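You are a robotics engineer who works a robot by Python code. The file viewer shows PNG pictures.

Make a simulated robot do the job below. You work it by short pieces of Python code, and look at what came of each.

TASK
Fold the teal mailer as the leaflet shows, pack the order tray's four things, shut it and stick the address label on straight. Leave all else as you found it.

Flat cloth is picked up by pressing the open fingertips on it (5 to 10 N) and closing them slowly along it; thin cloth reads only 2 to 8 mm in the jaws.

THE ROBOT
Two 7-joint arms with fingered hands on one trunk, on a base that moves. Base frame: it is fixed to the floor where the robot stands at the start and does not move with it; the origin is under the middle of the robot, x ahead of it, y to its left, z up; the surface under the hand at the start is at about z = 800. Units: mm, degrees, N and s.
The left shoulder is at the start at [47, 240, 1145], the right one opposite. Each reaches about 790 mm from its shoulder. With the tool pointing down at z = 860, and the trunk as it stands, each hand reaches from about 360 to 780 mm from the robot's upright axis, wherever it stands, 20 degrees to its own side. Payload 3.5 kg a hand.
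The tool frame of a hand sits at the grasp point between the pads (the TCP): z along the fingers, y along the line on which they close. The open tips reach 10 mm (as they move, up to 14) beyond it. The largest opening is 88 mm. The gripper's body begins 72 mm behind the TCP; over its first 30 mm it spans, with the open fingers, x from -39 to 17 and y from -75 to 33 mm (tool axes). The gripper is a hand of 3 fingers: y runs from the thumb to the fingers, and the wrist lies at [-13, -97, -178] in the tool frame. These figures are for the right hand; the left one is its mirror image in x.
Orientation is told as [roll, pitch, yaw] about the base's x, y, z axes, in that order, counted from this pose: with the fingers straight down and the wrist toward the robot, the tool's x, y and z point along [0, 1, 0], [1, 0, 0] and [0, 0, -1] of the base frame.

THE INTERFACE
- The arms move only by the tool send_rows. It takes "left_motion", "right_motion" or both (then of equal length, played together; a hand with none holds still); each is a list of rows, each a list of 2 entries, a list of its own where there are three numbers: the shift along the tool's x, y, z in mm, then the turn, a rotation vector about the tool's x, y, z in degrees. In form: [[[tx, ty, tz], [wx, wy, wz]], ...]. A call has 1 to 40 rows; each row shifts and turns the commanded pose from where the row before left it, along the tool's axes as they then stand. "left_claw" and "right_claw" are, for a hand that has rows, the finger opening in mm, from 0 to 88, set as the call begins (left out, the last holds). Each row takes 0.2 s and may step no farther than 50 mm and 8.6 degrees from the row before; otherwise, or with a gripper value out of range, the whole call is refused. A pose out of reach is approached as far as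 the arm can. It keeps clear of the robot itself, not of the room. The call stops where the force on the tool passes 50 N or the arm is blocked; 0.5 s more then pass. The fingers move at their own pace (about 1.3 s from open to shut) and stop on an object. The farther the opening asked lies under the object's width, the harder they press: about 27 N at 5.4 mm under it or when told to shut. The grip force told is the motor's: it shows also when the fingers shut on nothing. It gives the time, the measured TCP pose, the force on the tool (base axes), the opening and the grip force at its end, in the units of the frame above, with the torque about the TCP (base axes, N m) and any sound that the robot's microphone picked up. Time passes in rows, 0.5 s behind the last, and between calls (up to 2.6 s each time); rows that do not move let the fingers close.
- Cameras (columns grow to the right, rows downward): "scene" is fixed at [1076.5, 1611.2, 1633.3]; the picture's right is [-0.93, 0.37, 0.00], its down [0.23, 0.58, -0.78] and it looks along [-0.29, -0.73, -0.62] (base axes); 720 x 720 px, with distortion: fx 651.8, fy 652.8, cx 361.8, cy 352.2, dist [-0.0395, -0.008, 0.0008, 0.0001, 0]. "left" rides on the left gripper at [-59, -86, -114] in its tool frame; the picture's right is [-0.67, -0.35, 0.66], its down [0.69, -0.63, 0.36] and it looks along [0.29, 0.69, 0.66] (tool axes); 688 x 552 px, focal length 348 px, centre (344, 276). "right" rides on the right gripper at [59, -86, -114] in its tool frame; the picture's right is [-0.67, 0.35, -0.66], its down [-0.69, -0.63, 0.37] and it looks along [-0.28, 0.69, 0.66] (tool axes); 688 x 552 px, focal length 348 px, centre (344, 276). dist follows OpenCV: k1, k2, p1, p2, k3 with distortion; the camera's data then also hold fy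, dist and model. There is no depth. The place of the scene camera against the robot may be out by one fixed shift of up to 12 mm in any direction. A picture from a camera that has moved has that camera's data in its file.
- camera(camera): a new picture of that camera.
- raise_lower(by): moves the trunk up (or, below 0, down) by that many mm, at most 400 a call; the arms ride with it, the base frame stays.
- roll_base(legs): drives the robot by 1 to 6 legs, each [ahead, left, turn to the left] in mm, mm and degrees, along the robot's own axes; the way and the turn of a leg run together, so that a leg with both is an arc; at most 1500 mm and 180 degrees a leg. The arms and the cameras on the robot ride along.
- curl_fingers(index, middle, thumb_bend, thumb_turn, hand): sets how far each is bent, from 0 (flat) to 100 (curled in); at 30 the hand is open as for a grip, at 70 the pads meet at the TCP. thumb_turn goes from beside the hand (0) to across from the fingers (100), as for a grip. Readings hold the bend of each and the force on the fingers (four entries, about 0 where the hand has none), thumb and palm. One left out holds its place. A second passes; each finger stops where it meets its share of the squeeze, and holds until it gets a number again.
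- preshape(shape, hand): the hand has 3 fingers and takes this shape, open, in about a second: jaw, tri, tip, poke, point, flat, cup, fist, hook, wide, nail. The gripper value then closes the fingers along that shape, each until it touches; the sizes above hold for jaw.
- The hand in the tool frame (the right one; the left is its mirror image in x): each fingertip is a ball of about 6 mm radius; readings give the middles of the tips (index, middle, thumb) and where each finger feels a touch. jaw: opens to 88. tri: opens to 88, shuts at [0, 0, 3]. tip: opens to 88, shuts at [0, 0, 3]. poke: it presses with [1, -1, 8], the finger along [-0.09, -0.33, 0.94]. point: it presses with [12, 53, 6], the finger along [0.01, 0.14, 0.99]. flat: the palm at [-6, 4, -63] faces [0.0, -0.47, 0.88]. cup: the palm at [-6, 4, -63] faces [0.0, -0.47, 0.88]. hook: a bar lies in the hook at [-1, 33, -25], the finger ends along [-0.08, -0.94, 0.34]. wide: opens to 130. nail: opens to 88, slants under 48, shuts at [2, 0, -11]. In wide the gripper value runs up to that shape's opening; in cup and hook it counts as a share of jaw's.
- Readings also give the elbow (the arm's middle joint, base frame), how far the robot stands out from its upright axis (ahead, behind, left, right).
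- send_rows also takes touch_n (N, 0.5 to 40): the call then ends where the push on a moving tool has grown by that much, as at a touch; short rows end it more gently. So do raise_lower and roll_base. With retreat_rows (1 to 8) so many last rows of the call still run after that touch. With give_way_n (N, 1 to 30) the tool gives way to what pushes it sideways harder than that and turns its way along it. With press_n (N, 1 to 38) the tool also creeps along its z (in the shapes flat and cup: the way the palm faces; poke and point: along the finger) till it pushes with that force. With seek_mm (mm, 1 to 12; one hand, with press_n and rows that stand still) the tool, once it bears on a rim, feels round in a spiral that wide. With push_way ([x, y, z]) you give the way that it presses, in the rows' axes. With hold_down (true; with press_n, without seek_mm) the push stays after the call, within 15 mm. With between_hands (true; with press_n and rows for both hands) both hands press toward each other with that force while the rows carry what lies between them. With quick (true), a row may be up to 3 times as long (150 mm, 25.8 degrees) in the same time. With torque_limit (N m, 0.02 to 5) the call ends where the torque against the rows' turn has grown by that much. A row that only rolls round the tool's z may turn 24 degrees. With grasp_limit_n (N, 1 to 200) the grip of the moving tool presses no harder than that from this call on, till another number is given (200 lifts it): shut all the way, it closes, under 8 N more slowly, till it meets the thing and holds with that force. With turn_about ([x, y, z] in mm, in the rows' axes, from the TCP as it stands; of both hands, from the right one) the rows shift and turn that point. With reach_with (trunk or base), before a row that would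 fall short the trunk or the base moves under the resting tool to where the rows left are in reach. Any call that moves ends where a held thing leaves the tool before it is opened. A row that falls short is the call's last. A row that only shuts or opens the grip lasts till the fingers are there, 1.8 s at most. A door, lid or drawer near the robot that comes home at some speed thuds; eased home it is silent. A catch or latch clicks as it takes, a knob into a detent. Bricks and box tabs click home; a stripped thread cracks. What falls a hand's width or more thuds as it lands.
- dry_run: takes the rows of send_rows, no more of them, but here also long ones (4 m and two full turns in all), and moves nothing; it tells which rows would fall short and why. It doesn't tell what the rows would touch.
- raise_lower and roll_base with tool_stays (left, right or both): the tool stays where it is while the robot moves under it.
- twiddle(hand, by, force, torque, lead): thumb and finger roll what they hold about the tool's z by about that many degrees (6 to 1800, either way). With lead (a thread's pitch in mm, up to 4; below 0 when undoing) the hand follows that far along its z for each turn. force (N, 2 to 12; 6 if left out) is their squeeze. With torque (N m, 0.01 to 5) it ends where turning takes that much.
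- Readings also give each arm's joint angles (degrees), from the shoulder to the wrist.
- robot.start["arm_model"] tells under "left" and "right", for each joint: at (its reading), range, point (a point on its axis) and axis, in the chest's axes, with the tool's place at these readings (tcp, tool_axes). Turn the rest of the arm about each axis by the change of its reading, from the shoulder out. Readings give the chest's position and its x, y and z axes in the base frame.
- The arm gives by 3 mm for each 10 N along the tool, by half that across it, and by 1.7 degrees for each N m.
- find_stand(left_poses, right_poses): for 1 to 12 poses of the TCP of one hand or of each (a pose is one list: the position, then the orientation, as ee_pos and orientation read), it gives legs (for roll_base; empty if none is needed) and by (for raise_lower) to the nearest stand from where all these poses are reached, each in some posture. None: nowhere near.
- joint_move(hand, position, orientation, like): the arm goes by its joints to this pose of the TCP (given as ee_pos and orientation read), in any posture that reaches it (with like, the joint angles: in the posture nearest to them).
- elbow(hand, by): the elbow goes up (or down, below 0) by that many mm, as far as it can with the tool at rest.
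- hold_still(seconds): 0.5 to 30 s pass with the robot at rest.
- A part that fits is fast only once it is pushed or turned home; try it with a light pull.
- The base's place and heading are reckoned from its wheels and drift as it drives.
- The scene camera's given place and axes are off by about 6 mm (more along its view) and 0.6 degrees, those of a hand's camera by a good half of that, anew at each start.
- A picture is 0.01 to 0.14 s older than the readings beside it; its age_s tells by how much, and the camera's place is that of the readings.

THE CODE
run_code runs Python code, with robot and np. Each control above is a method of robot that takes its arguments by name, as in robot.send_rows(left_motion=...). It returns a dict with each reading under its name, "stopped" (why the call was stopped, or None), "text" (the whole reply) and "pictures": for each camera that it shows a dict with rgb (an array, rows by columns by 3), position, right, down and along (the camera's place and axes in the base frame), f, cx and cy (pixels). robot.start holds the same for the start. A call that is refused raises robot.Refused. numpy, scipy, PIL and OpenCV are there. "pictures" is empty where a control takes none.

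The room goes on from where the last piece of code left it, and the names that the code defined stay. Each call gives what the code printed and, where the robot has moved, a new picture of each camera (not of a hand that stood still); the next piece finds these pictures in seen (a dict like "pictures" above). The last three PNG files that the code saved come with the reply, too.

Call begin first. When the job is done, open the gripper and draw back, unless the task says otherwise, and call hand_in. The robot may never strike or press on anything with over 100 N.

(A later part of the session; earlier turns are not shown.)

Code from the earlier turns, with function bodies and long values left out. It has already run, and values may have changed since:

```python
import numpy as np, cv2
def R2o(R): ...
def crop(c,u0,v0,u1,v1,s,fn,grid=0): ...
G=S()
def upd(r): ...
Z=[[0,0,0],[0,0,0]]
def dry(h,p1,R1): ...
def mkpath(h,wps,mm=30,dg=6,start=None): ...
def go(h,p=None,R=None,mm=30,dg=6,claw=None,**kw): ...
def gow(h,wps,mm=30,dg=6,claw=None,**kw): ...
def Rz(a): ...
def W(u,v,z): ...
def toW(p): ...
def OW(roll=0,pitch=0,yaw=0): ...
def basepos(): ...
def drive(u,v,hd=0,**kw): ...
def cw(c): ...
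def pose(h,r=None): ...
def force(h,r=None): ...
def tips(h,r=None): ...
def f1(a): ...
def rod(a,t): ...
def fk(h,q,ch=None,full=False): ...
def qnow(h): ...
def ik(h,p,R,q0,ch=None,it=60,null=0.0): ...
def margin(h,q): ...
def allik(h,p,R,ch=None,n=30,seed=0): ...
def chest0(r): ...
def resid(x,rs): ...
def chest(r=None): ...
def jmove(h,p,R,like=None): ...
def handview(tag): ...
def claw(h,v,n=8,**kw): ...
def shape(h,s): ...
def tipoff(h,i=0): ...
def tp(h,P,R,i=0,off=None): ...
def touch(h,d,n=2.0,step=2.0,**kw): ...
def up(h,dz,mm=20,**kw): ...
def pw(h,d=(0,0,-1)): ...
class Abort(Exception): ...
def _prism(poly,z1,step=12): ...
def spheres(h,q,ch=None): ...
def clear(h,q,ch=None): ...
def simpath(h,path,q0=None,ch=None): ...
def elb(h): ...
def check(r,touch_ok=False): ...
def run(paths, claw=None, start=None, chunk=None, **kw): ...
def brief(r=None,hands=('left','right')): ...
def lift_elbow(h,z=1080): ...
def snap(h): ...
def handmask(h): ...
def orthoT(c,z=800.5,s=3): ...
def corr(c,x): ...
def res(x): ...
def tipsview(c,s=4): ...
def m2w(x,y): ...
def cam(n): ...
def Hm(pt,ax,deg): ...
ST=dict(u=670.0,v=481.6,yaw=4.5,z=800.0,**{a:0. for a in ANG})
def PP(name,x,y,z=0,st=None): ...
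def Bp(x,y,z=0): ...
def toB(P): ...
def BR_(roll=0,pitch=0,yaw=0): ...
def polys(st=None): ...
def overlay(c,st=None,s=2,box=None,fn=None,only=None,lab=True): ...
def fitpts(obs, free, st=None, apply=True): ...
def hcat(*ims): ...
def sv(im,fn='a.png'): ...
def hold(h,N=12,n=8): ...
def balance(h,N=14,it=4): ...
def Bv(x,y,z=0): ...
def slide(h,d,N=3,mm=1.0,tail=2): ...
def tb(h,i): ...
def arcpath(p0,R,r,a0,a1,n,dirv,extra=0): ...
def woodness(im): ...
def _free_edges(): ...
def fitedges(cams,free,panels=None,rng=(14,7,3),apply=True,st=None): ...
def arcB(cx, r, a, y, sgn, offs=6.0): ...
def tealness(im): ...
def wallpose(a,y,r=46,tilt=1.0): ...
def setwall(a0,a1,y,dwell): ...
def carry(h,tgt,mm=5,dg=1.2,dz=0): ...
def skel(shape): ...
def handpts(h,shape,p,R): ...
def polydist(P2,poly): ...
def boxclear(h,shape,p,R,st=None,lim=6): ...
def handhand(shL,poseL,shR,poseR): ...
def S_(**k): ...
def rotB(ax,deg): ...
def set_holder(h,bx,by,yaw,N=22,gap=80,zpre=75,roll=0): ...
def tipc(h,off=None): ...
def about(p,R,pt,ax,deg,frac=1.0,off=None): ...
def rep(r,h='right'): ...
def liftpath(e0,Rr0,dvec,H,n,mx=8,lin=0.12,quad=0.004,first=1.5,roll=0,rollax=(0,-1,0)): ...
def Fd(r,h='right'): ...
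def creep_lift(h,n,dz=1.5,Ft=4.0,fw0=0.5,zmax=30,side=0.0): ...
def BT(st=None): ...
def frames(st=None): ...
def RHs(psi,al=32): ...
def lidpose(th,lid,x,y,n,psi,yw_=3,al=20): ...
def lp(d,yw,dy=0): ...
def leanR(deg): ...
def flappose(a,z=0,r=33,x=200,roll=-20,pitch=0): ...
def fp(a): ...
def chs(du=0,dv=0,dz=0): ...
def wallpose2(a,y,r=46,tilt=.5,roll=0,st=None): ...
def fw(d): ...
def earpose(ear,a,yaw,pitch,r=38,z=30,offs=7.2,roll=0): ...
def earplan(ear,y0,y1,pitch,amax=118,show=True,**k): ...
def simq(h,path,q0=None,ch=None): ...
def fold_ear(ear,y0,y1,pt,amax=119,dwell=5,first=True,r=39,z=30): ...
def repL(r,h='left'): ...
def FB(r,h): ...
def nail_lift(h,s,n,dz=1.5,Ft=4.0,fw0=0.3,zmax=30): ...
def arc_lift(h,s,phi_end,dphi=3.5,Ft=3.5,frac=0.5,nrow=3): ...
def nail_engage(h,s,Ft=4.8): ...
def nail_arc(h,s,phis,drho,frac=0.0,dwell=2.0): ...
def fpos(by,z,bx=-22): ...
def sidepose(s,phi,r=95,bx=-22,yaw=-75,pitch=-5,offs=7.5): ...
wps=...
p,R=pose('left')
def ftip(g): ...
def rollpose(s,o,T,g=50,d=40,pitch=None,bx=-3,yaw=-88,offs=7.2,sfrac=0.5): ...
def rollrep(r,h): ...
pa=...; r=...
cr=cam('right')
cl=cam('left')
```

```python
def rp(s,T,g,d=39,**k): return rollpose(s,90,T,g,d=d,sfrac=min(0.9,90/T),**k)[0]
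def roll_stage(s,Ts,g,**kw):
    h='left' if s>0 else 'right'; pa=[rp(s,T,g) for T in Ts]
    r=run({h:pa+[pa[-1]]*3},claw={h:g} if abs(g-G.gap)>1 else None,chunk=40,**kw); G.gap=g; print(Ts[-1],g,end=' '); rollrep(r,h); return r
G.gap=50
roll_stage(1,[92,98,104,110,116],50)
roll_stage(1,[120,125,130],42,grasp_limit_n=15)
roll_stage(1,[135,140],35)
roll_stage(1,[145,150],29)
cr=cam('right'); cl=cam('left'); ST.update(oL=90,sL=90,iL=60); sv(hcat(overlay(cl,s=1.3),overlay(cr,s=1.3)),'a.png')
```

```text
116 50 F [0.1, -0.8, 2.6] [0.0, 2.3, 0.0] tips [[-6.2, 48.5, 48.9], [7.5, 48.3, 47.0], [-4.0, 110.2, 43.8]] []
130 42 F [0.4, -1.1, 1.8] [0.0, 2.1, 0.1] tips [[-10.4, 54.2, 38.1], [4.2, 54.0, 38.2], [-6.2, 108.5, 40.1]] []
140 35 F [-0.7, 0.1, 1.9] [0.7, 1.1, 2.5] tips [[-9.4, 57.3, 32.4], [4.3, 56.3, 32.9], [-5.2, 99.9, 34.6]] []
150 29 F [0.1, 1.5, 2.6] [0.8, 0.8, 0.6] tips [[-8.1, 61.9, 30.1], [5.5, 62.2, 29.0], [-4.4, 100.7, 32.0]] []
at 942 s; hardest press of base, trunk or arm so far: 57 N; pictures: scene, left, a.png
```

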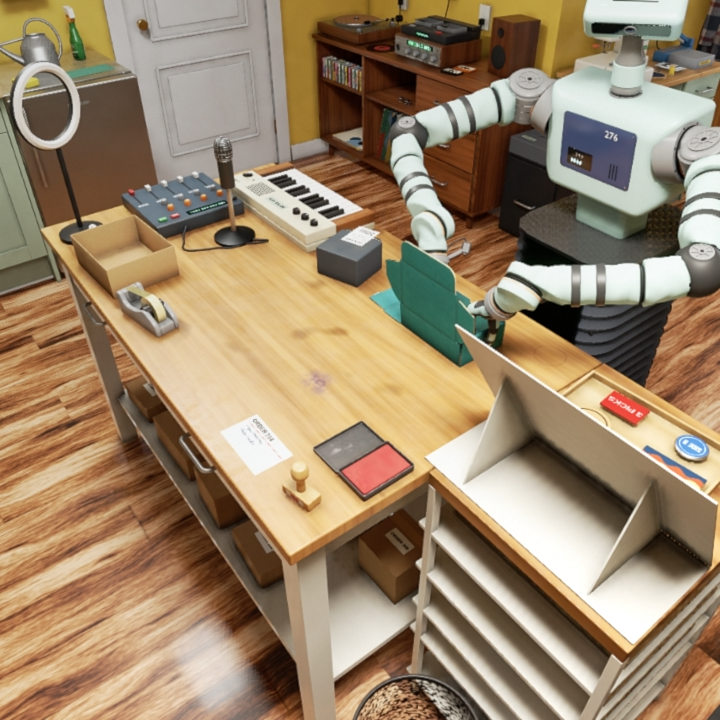

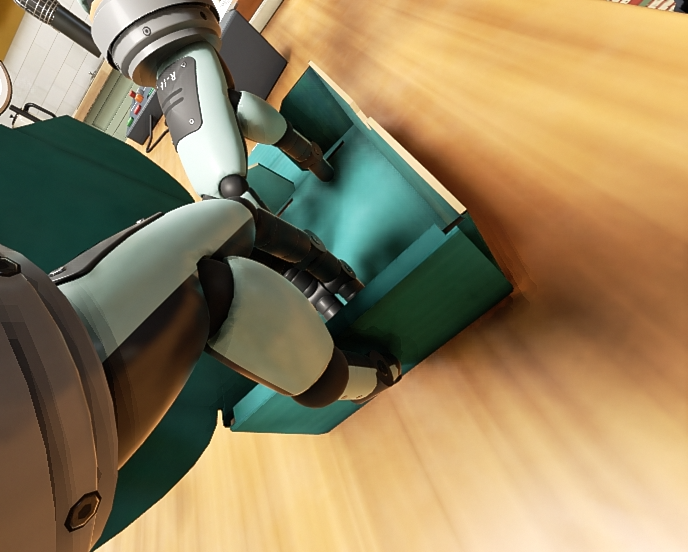

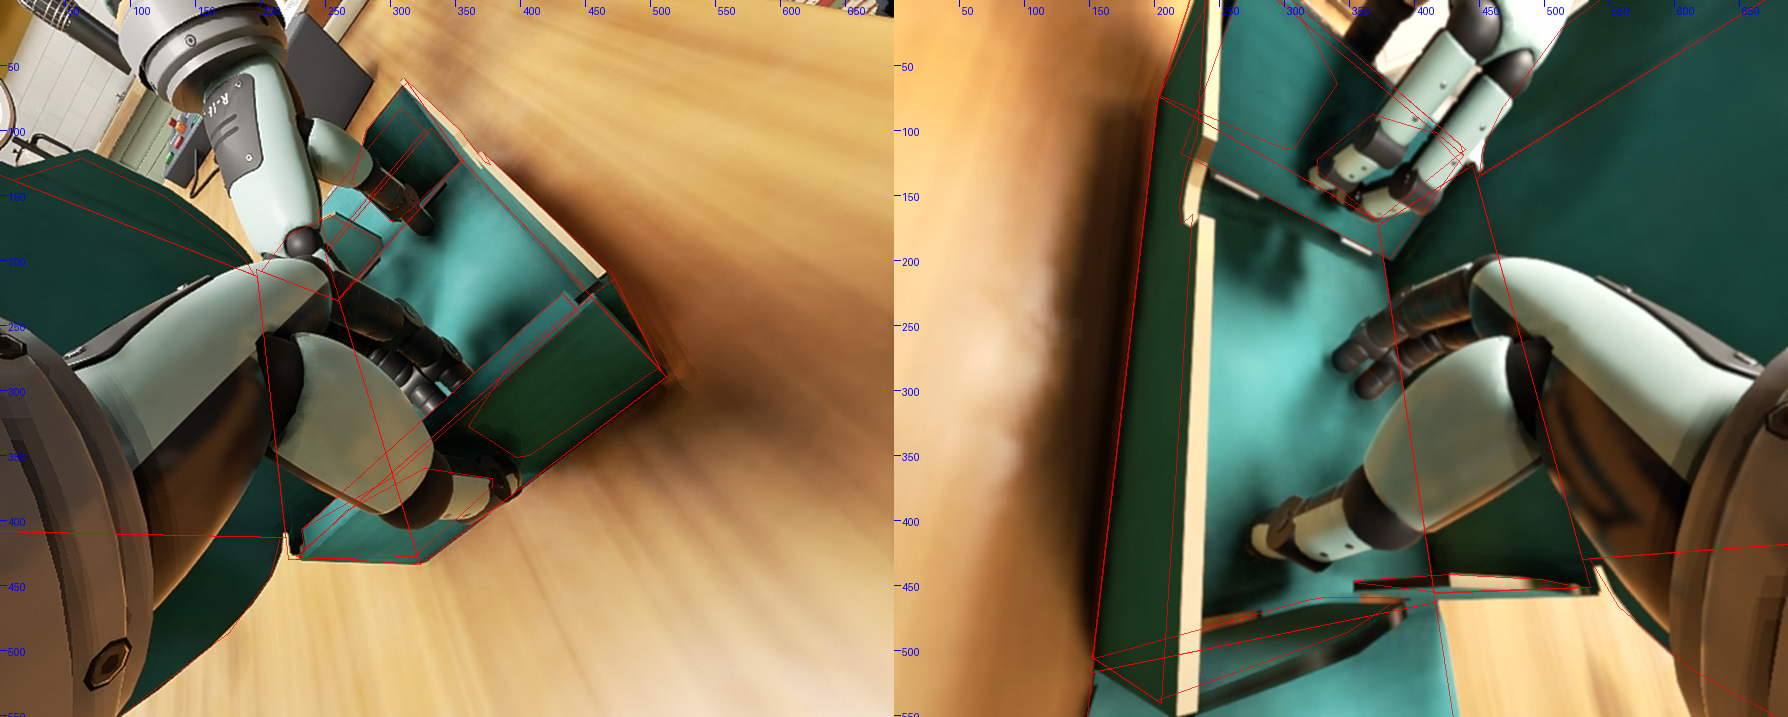

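```python
import re
def snd(r):
    m=re.findall(r'[^\n;]*(?:sound|click|thud|heard|microphone)[^\n]*',r['text']); return m
r=roll_stage(1,[155,160],22); print(snd(r))
r=roll_stage(1,[165,170],15); print(snd(r))
r=roll_stage(1,[175,180],8); print(snd(r))
r=claw('left',0,5,grasp_limit_n=15); rollrep(r,'left'); print(snd(r), r['left_finger_gap'])
cr=cam('right'); cl=cam('left'); ST.update(oL=90,sL=90,iL=90); sv(hcat(overlay(cl,s=1.3),overlay(cr,s=1.3)),'a.png'); crop(cr,200,0,480,220,4,'b.png')
```

```text
160 22 F [-0.0, 2.4, 3.6] [1.2, 0.5, 2.5] tips [[-7.3, 68.9, 25.7], [7.4, 68.7, 25.0], [-3.1, 98.1, 27.8]] []
[]
170 15 F [-0.5, -1.5, 6.6] [8.1, 5.6, 11.6] tips [[-5.9, 71.4, 21.9], [7.0, 70.8, 22.6], [-2.8, 98.5, 24.9]] []
[]
180 8 F [-0.2, -4.8, 12.4] [10.6, 8.1, 11.4] tips [[-6.0, 71.9, 21.3], [6.8, 71.2, 21.9], [-2.8, 98.9, 24.6]] []
[]
F [0.1, -4.7, 12.6] [10.3, 7.5, 11.2] tips [[-6.9, 70.5, 21.6], [5.9, 69.8, 22.2], [-3.8, 97.5, 24.9]] []
[] 20.2
at 947 s; hardest press of base, trunk or arm so far: 57 N; pictures: scene, left, a.png, b.png
```

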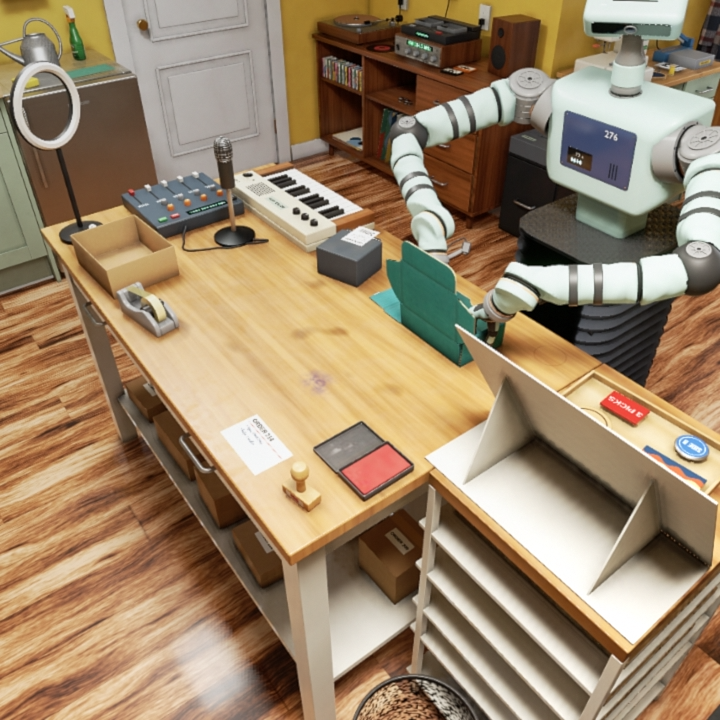

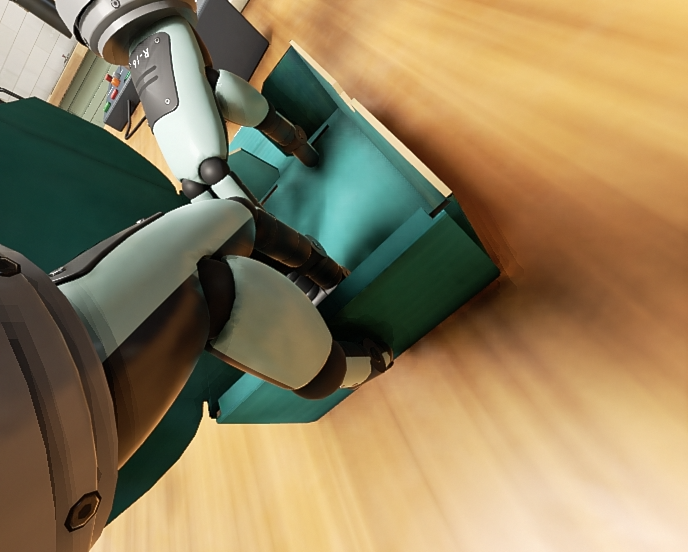

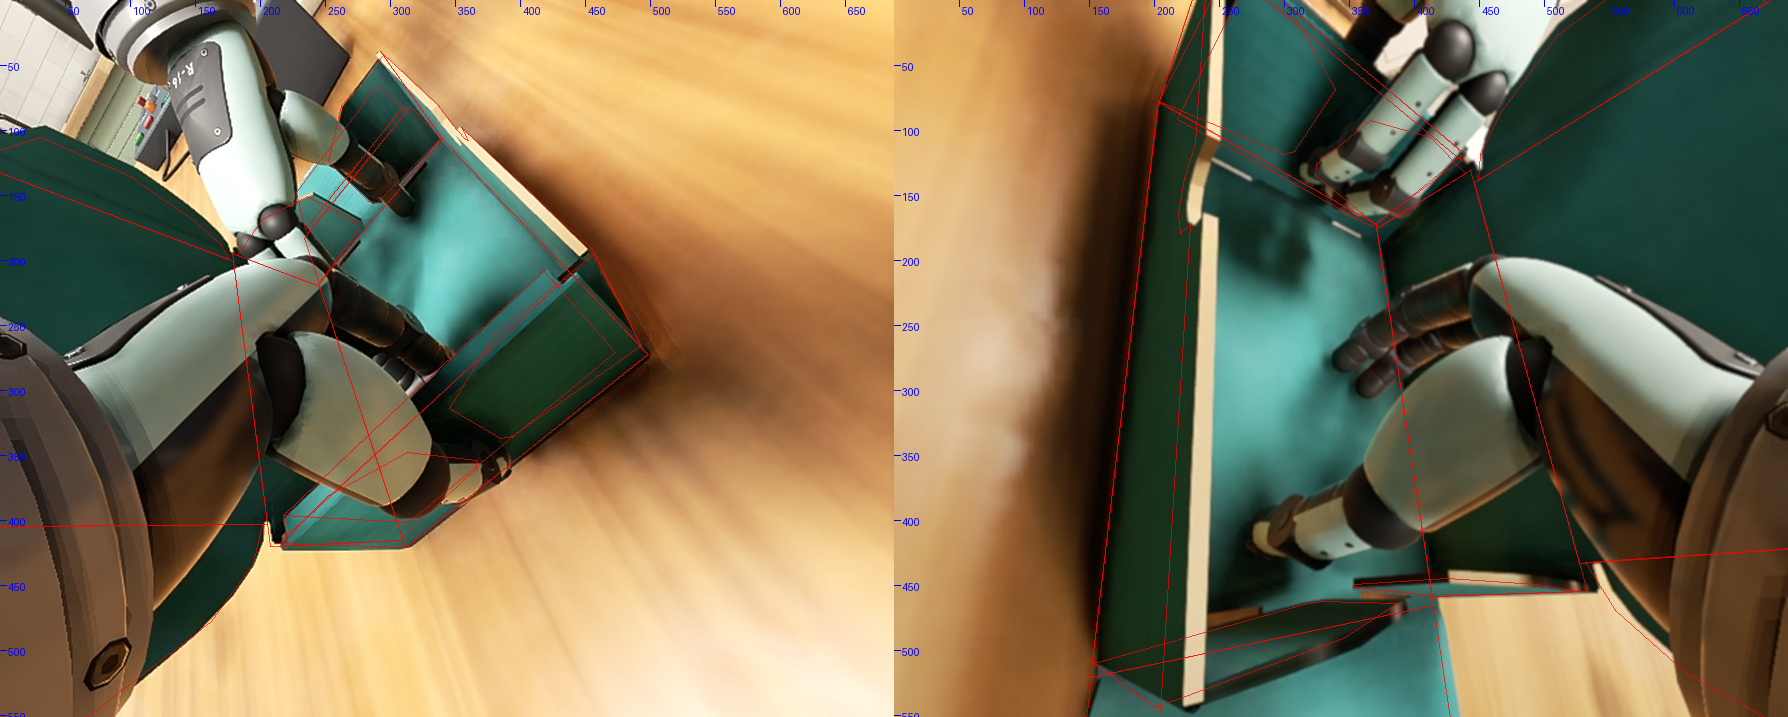

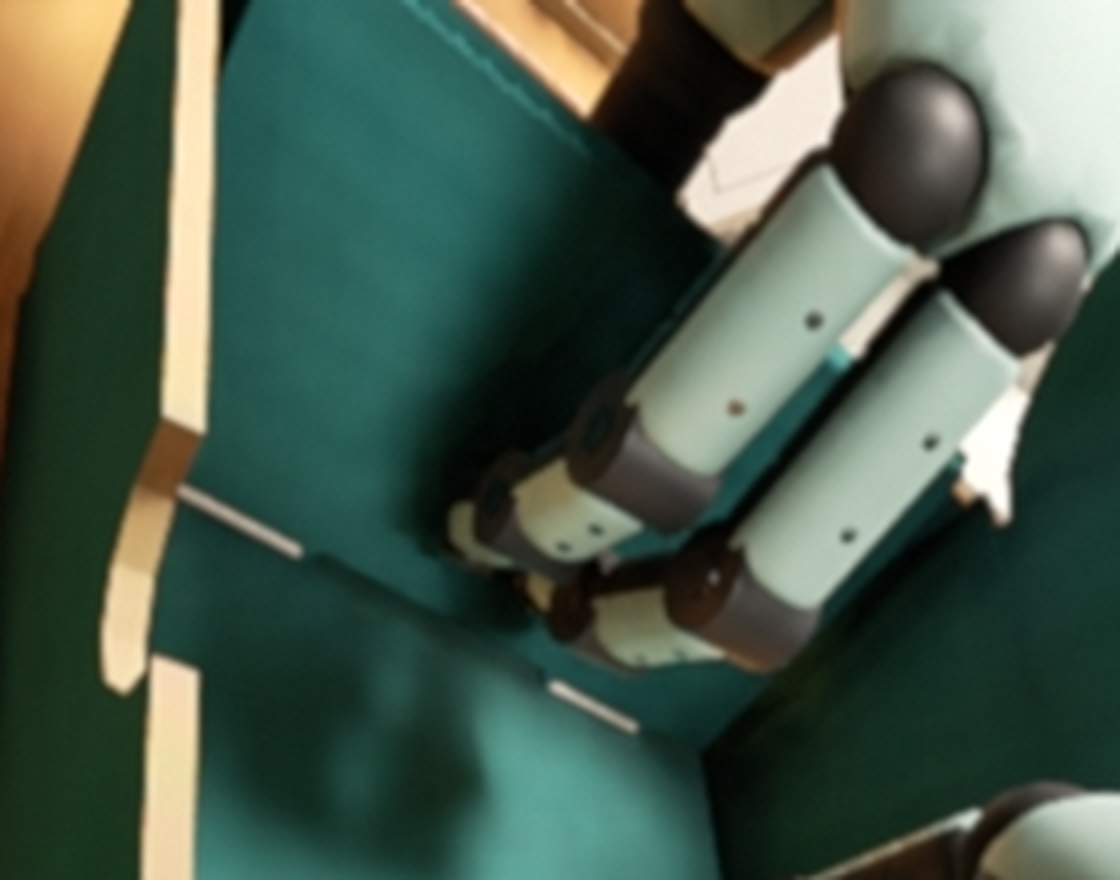

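```python
p,R=pose('left'); tb_=tips('left')[2]
Q=rotB((1,0,0),-5); p2=tb_+Q@(p-tb_)+[0,0,3]+Bv(0,-1)
pa=mkpath('left',[(p2,Q@R)],1.5,1.5); r=run({'left':pa+[pa[-1]]*3},chunk=40); rollrep(r,'left'); print(snd(r),r['left_finger_gap'],f1(R2o(pose('left')[1])))
r=claw('left',0,6,grasp_limit_n=30); rollrep(r,'left'); print(snd(r), r['left_finger_gap'],r['left_gripper_force'])
cr=cam('right'); crop(cr,200,0,480,220,4,'b.png')
```

```text
F [-0.1, -2.6, 2.4] [6.9, 4.7, 8.9] tips [[-5.8, 73.2, 23.4], [7.5, 73.6, 24.9], [-3.8, 97.6, 26.0]] []
[] 18.7 [-0.4, 0.4, -87.4]
F [1.2, 1.0, 1.0] [11.8, 6.2, 20.2] tips [[-9.5, 80.9, 24.5], [6.5, 80.6, 25.5], [-2.9, 96.8, 26.5]] []
[] 12.1 26.8
at 950 s; hardest press of base, trunk or arm so far: 57 N; pictures: scene, left, b.png
```

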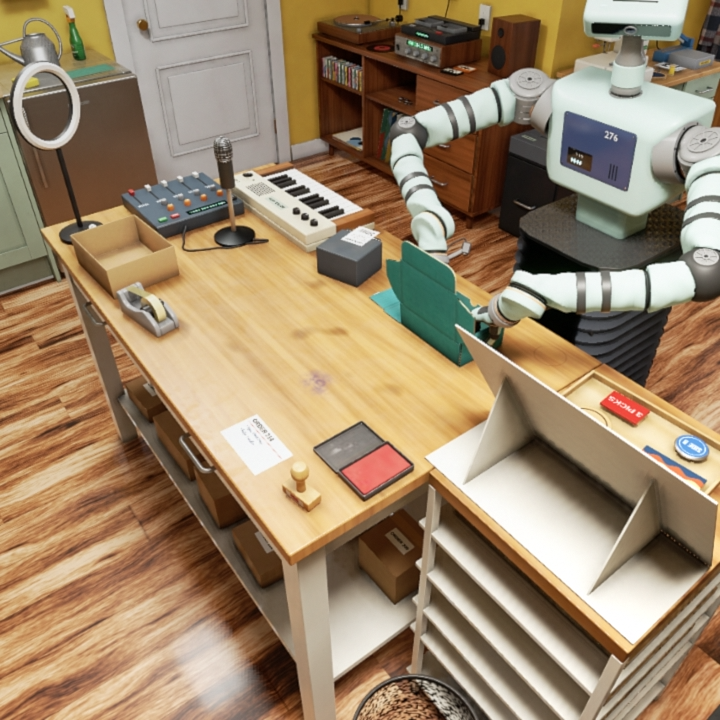

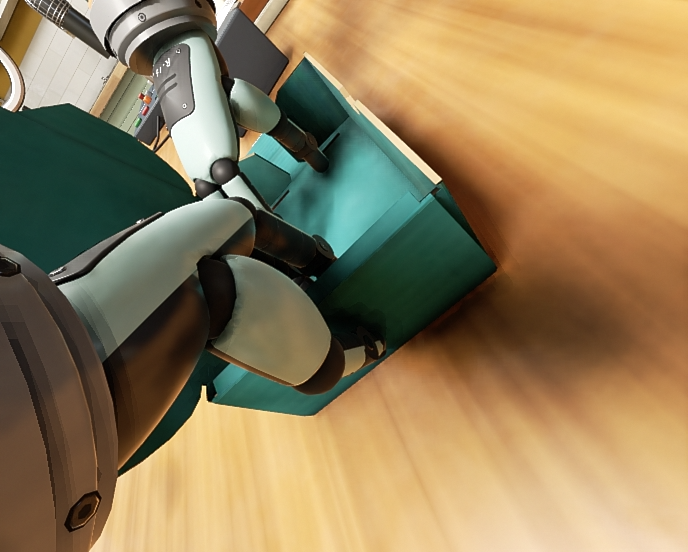

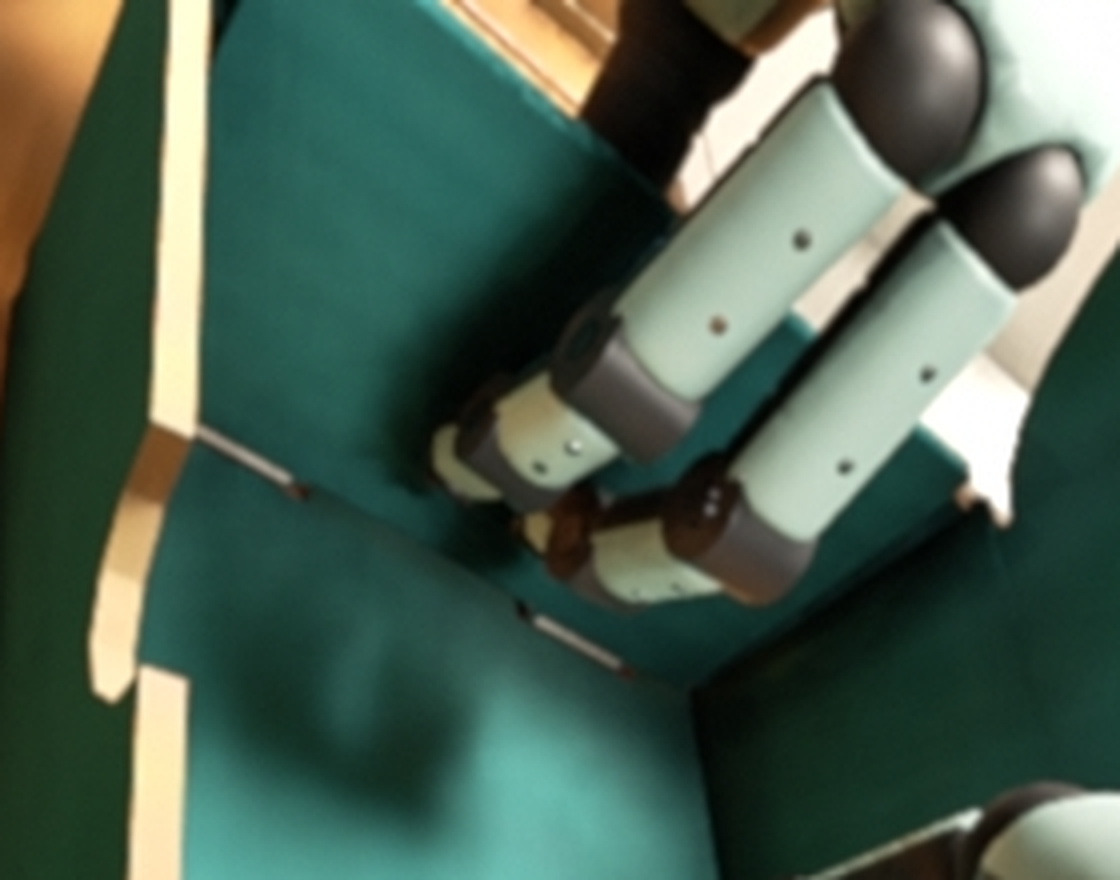

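```python
print(r['text'][:1500])
p,R=pose('left'); tb_=tips('left')[2]
Q=rotB((1,0,0),7); p2=tb_+Q@(p-tb_)+[0,0,-1.5]
pa=mkpath('left',[(p2,Q@R)],1.5,1.5); r=run({'left':pa+[pa[-1]]*3},chunk=40); rollrep(r,'left'); print(snd(r),r['left_finger_gap'],f1(R2o(pose('left')[1])))
print([k for k in r if not k.startswith(('left','right'))])
cr=cam('right'); crop(cr,200,0,480,220,4,'b.png')
```

```text
time: 950.2
left_ee_pos: [456.2, 730.2, 826.5]
left_orientation: [-0.4, 0.4, -71.7]
left_force: [0.4, 2.5, 1.2]
left_mean force: [0.86, 1.29, 0.98]
left_torque: [-0.02, -0.05, 0.01]
left_finger_gap: 12.1
left_gripper_force: 26.8
left_shape: jaw
left_bend: [70.0, 68.0, 65.0, 100.0]
left_finger forces: [11.8, 6.2, 0.0, 0.0, 20.2, 0.0]
left_fingertips: [[-7.4, 8.7, 2.0], [8.6, 9.6, 0.9], [-0.2, -6.9, 0.0]]
left_touch: [[-7.1, 4.9, 1.8], [8.6, 5.8, 1.5], [1.1, -4.5, 0.3]]
left_joint angles: [66.1, 48.1, -66.4, 83.5, 119.1, -62.6, -33.5]
left_elbow: [187.5, 951.3, 1067.5]
right_ee_pos: [490.9, 609.9, 813.0]
right_orientation: [0.0, -0.3, 71.1]
right_force: [1.2, -0.3, 19.1]
right_mean force: [-0.49, -0.05, 19.5]
right_still pressing with: 20
right_torque: [-0.39, 0.12, 0.0]
right_finger_gap: 59.3
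right_gripper_force: 0.0
right_shape: jaw
right_bend: [43.0, 45.0, 41.0, 99.0]
right_finger forces: [0.0, 5.7, 0.0, 0.0, 13.9, 0.1]
right_fingertips: [[4.6, 35.1, 3.8], [-8.5, 32.8, 3.1], [-1.5, -36.2, 2.6]]
right_touch: [-, [-8.1, 32.8, 10.5], [3.3, -42.8, 9.0]]
right_joint angles: [76.4, 40.9, -84.0, 91.2, 75.0, -41.6, 30.8]
right_elbow: [411.3, 247.9, 1084.7]
left joints allow a turn about the tool's z of: [210.0, -130.0]
trunk travel left (down, up): [-227.0, 228.0]
robot x, y, heading: [-15.6, 493.5, 15.2]
stands out: [582.0, 245.0, 461.0, 414.0]
chest position: [-0.3, 495.1, 1151.4]
chest axes: [[0.9562, 0.258, -0.1383], [-0.2606, 0.9655, -0.0009], [0.1333, 0.0369, 0.9904]]
hardest 
F [1.7, 0.4, 4.6] [12.7, 8.3, 21.8] tips [[-8.8, 80.3, 21.9], [7.8, 79.9, 22.6], [-2.7, 96.1, 24.7]] []
[] 11.9 [0.2, 7.3, -87.1]
['stopped', 'text', 'time', 'trunk travel left (down, up)', 'robot x, y, heading', 'stands out', 'chest position', 'chest axes', 'hardest press of base, trunk or arm so far', 'stops so far', 'pictures']
at 952 s; hardest press of base, trunk or arm so far: 57 N; pictures: scene, left, b.png
```

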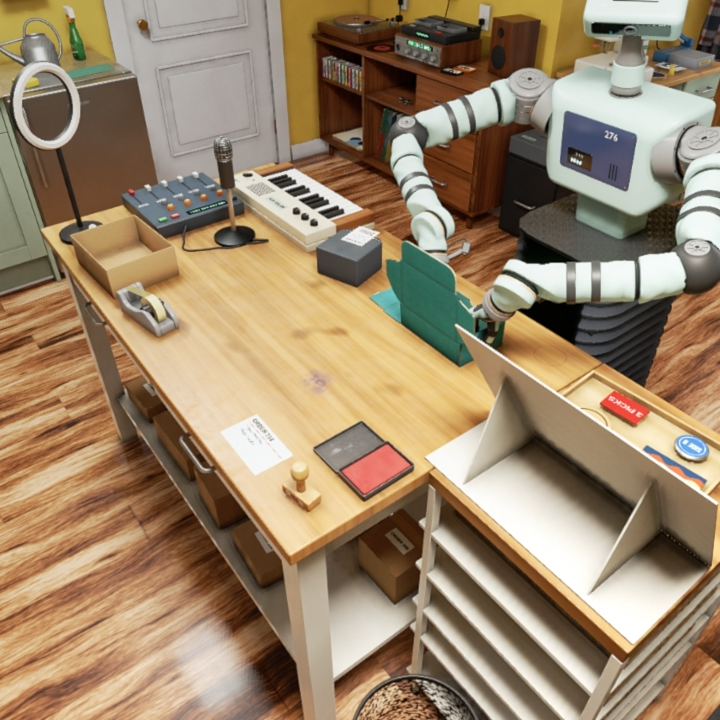

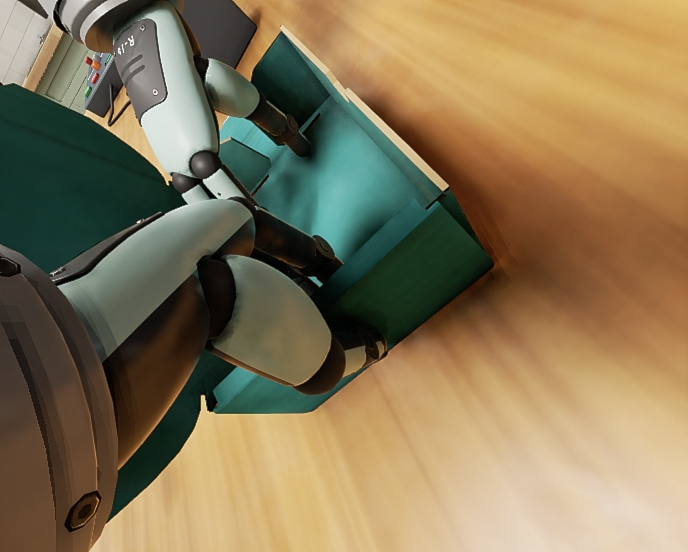

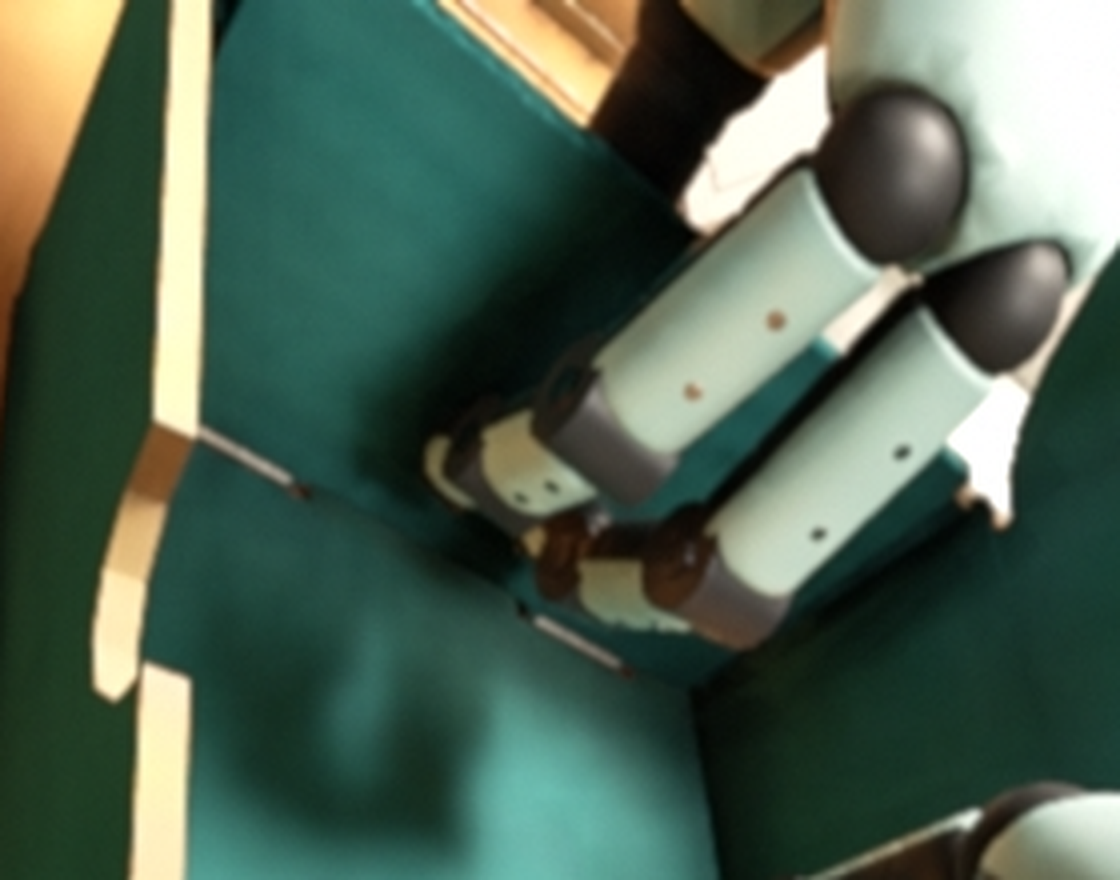

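```python
r=claw('left',26,10); rollrep(r,'left'); print(snd(r))
cr=cam('right'); crop(cr,200,0,480,220,4,'b.png')
```

```text
F [0.1, -0.2, 0.1] [0.0, 0.0, 0.0] tips [[-6.2, 71.3, 18.0], [7.9, 71.2, 18.6], [-2.9, 107.8, 25.1]] []
[]
at 955 s; hardest press of base, trunk or arm so far: 57 N; pictures: scene, left, b.png
```

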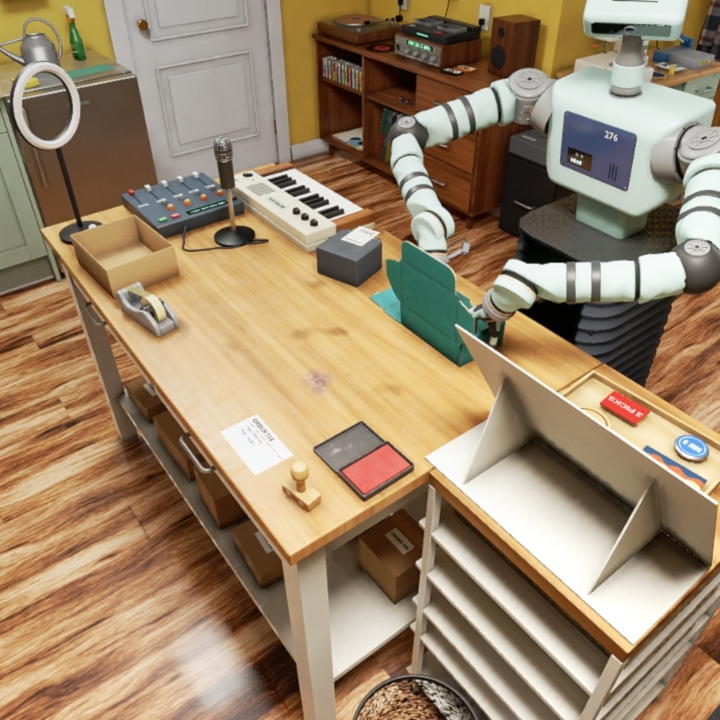

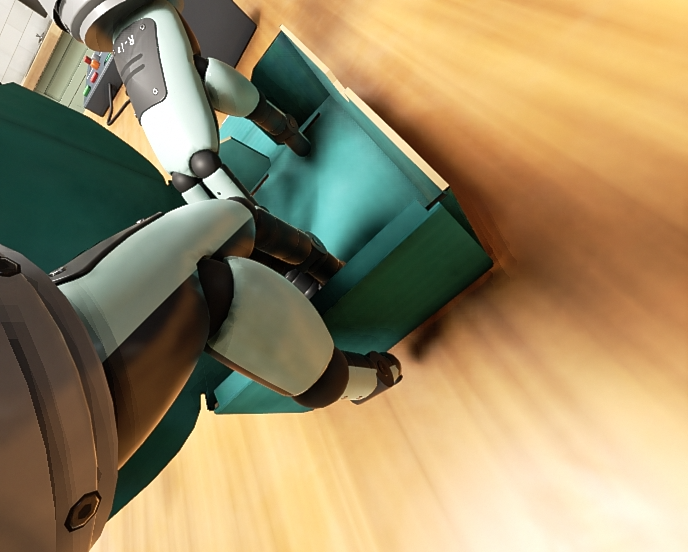

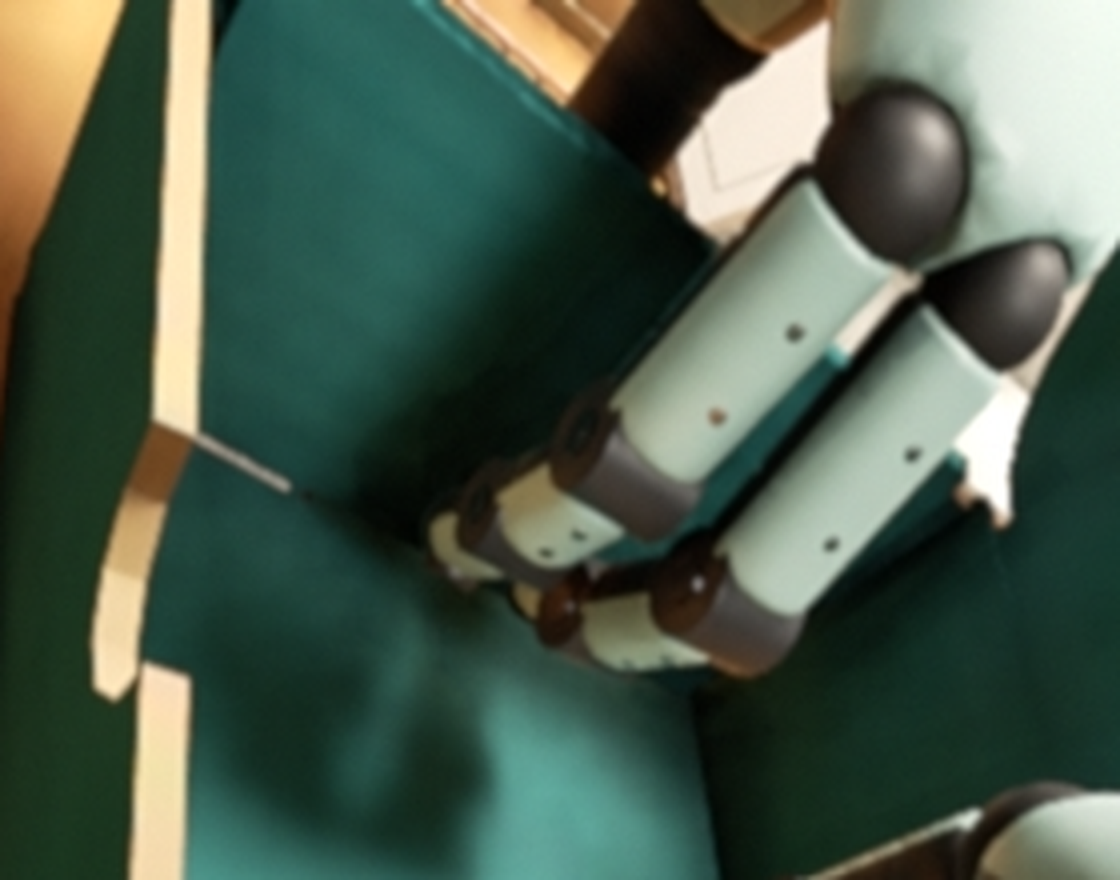

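```python
G.snd=[]
_upd0=upd
def upd(r):
    G.last=r
    ex=[k for k in r if not k.startswith(('left','right')) and k not in ('stopped','text','time','trunk travel left (down, up)','robot x, y, heading','stands out','chest position','chest axes','hardest press of base, trunk or arm so far','stops so far','pictures')]
    for k in ex: print('  >>',k,r[k]); G.snd.append((r['time'],k,r[k]))
    return r
p,R=pose('left'); go('left',p+[0,0,62],BR_(0,0,-88),mm=12)
claw('left',0,8,grasp_limit_n=200)
print(G.last['left_fingertips'])
cr=cam('right'); crop(cr,200,0,480,220,4,'b.png')
go('left',*tp('left',Bp(-2,87.5,74),BR_(0,0,-88),off=np.array([0,6,3.])),mm=8)
r=touch('left',[0,0,-12],n=2,step=1); print(f1([toB(t) for t in tips('left')]))
r=upd(robot.send_rows(left_motion=[Z]*8,press_n=10,push_way=pw('left'))); rollrep(r,'left'); print(r.get('left_touch'))
cr=cam('right'); crop(cr,200,0,480,220,4,'a.png')
```

```text
[[-5.1, -1.9, 1.9], [10.3, 0.2, 1.4], [2.3, 2.0, 0.2]]
  >> stopped in row 10 (left hand) the force on the tool changed by as much as was asked; the commanded pose now lies on the row's line, as far along as the tool got
[[-6.9, 94.9, 67.2], [8.6, 93.3, 67.6], [0.7, 91.3, 68.9]]
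  >> heard click, click
F [0.2, 1.4, 8.9] [0.1, 0.0, 0.0] tips [[-8.1, 95.4, 65.6], [7.4, 94.4, 66.8], [-1.1, 91.6, 67.9]] [('heard', 'click, click')]
None
at 966 s; hardest press of base, trunk or arm so far: 57 N; pictures: scene, left, b.png, a.png
```

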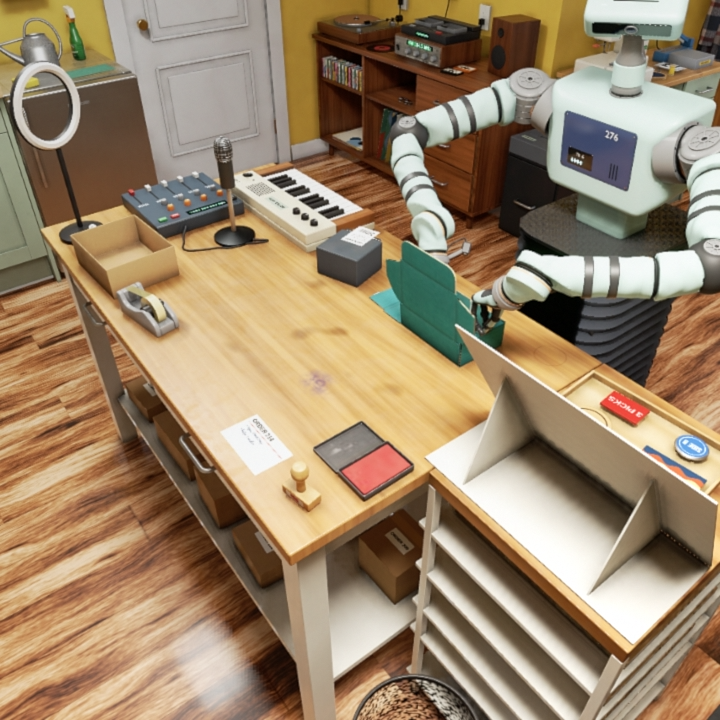

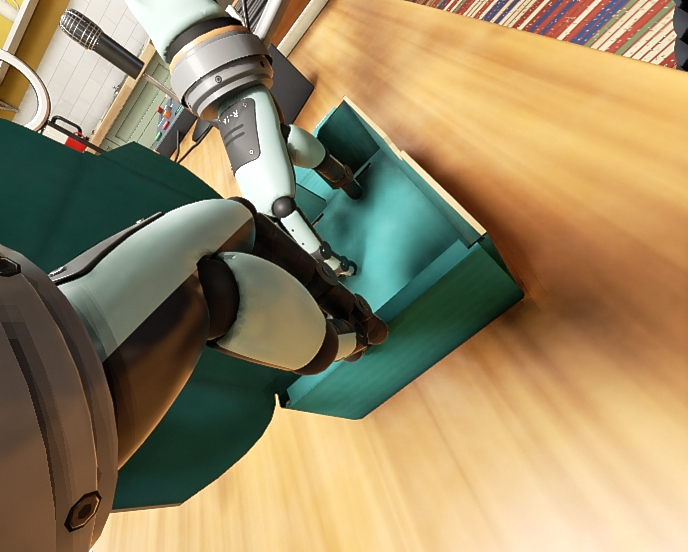

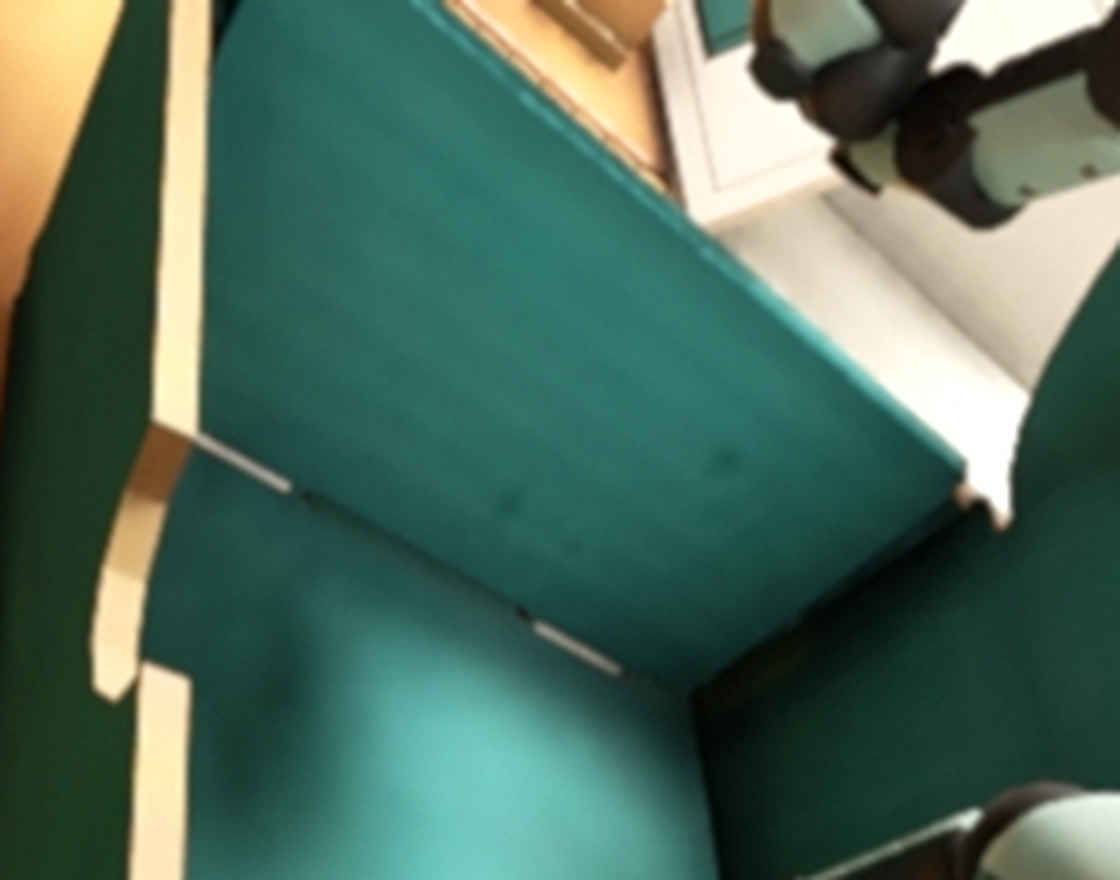

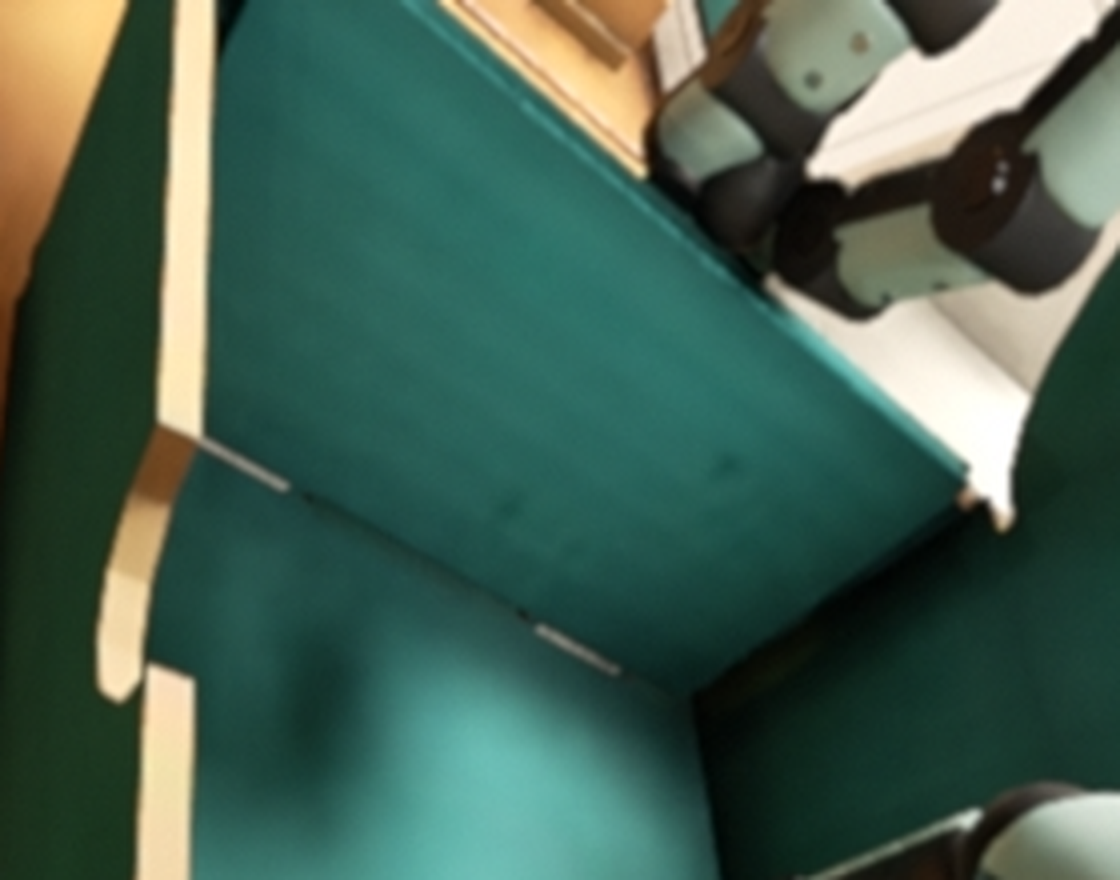

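```python
_u=upd
def upd(r):
    G.last=r
    if 'heard' in r: print('  >> heard',r['heard']); G.snd.append((r['time'],r['heard']))
    return r
up('left',14,mm=5); claw('left',34,5)
cl,cr=cam('left'),cam('right')
Rp=BR_(0,0,-90)
go('left',Bp(2,90,75),Rp,mm=10); go('left',Bp(2,90,30),Rp,mm=10,touch_n=4); r=claw('left',0,7,grasp_limit_n=200); rollrep(r,'left')
p,R=pose('right'); up('right',10,mm=4); gow('right',[(p+Bv(-5,0,90),R),(Bp(-60,-130,150),BR_(0,-3,60))],mm=25)
shape('right','flat'); 
cl,cr=cam('left'),cam('right'); ST.update(F=86,B=86)
fitedges([cl,cr],['u','v','yaw'],panels=['base','oR','iR'],rng=(8,4))
sv(hcat(overlay(cl,s=1.3),overlay(cr,s=1.3)),'a.png')
```

```text
>> heard click, click
F [-0.8, -0.6, 0.1] [18.4, 8.4, 26.3] tips [[0.0, 79.8, 24.2], [14.4, 79.2, 25.6], [5.1, 96.1, 26.2]] [('heard', 'click, click')]
{'u': 634.5, 'v': 491.3, 'yaw': 0.1} n 95 med 0.66
at 980 s; hardest press of base, trunk or arm so far: 57 N; pictures: scene, right, left, a.png
```

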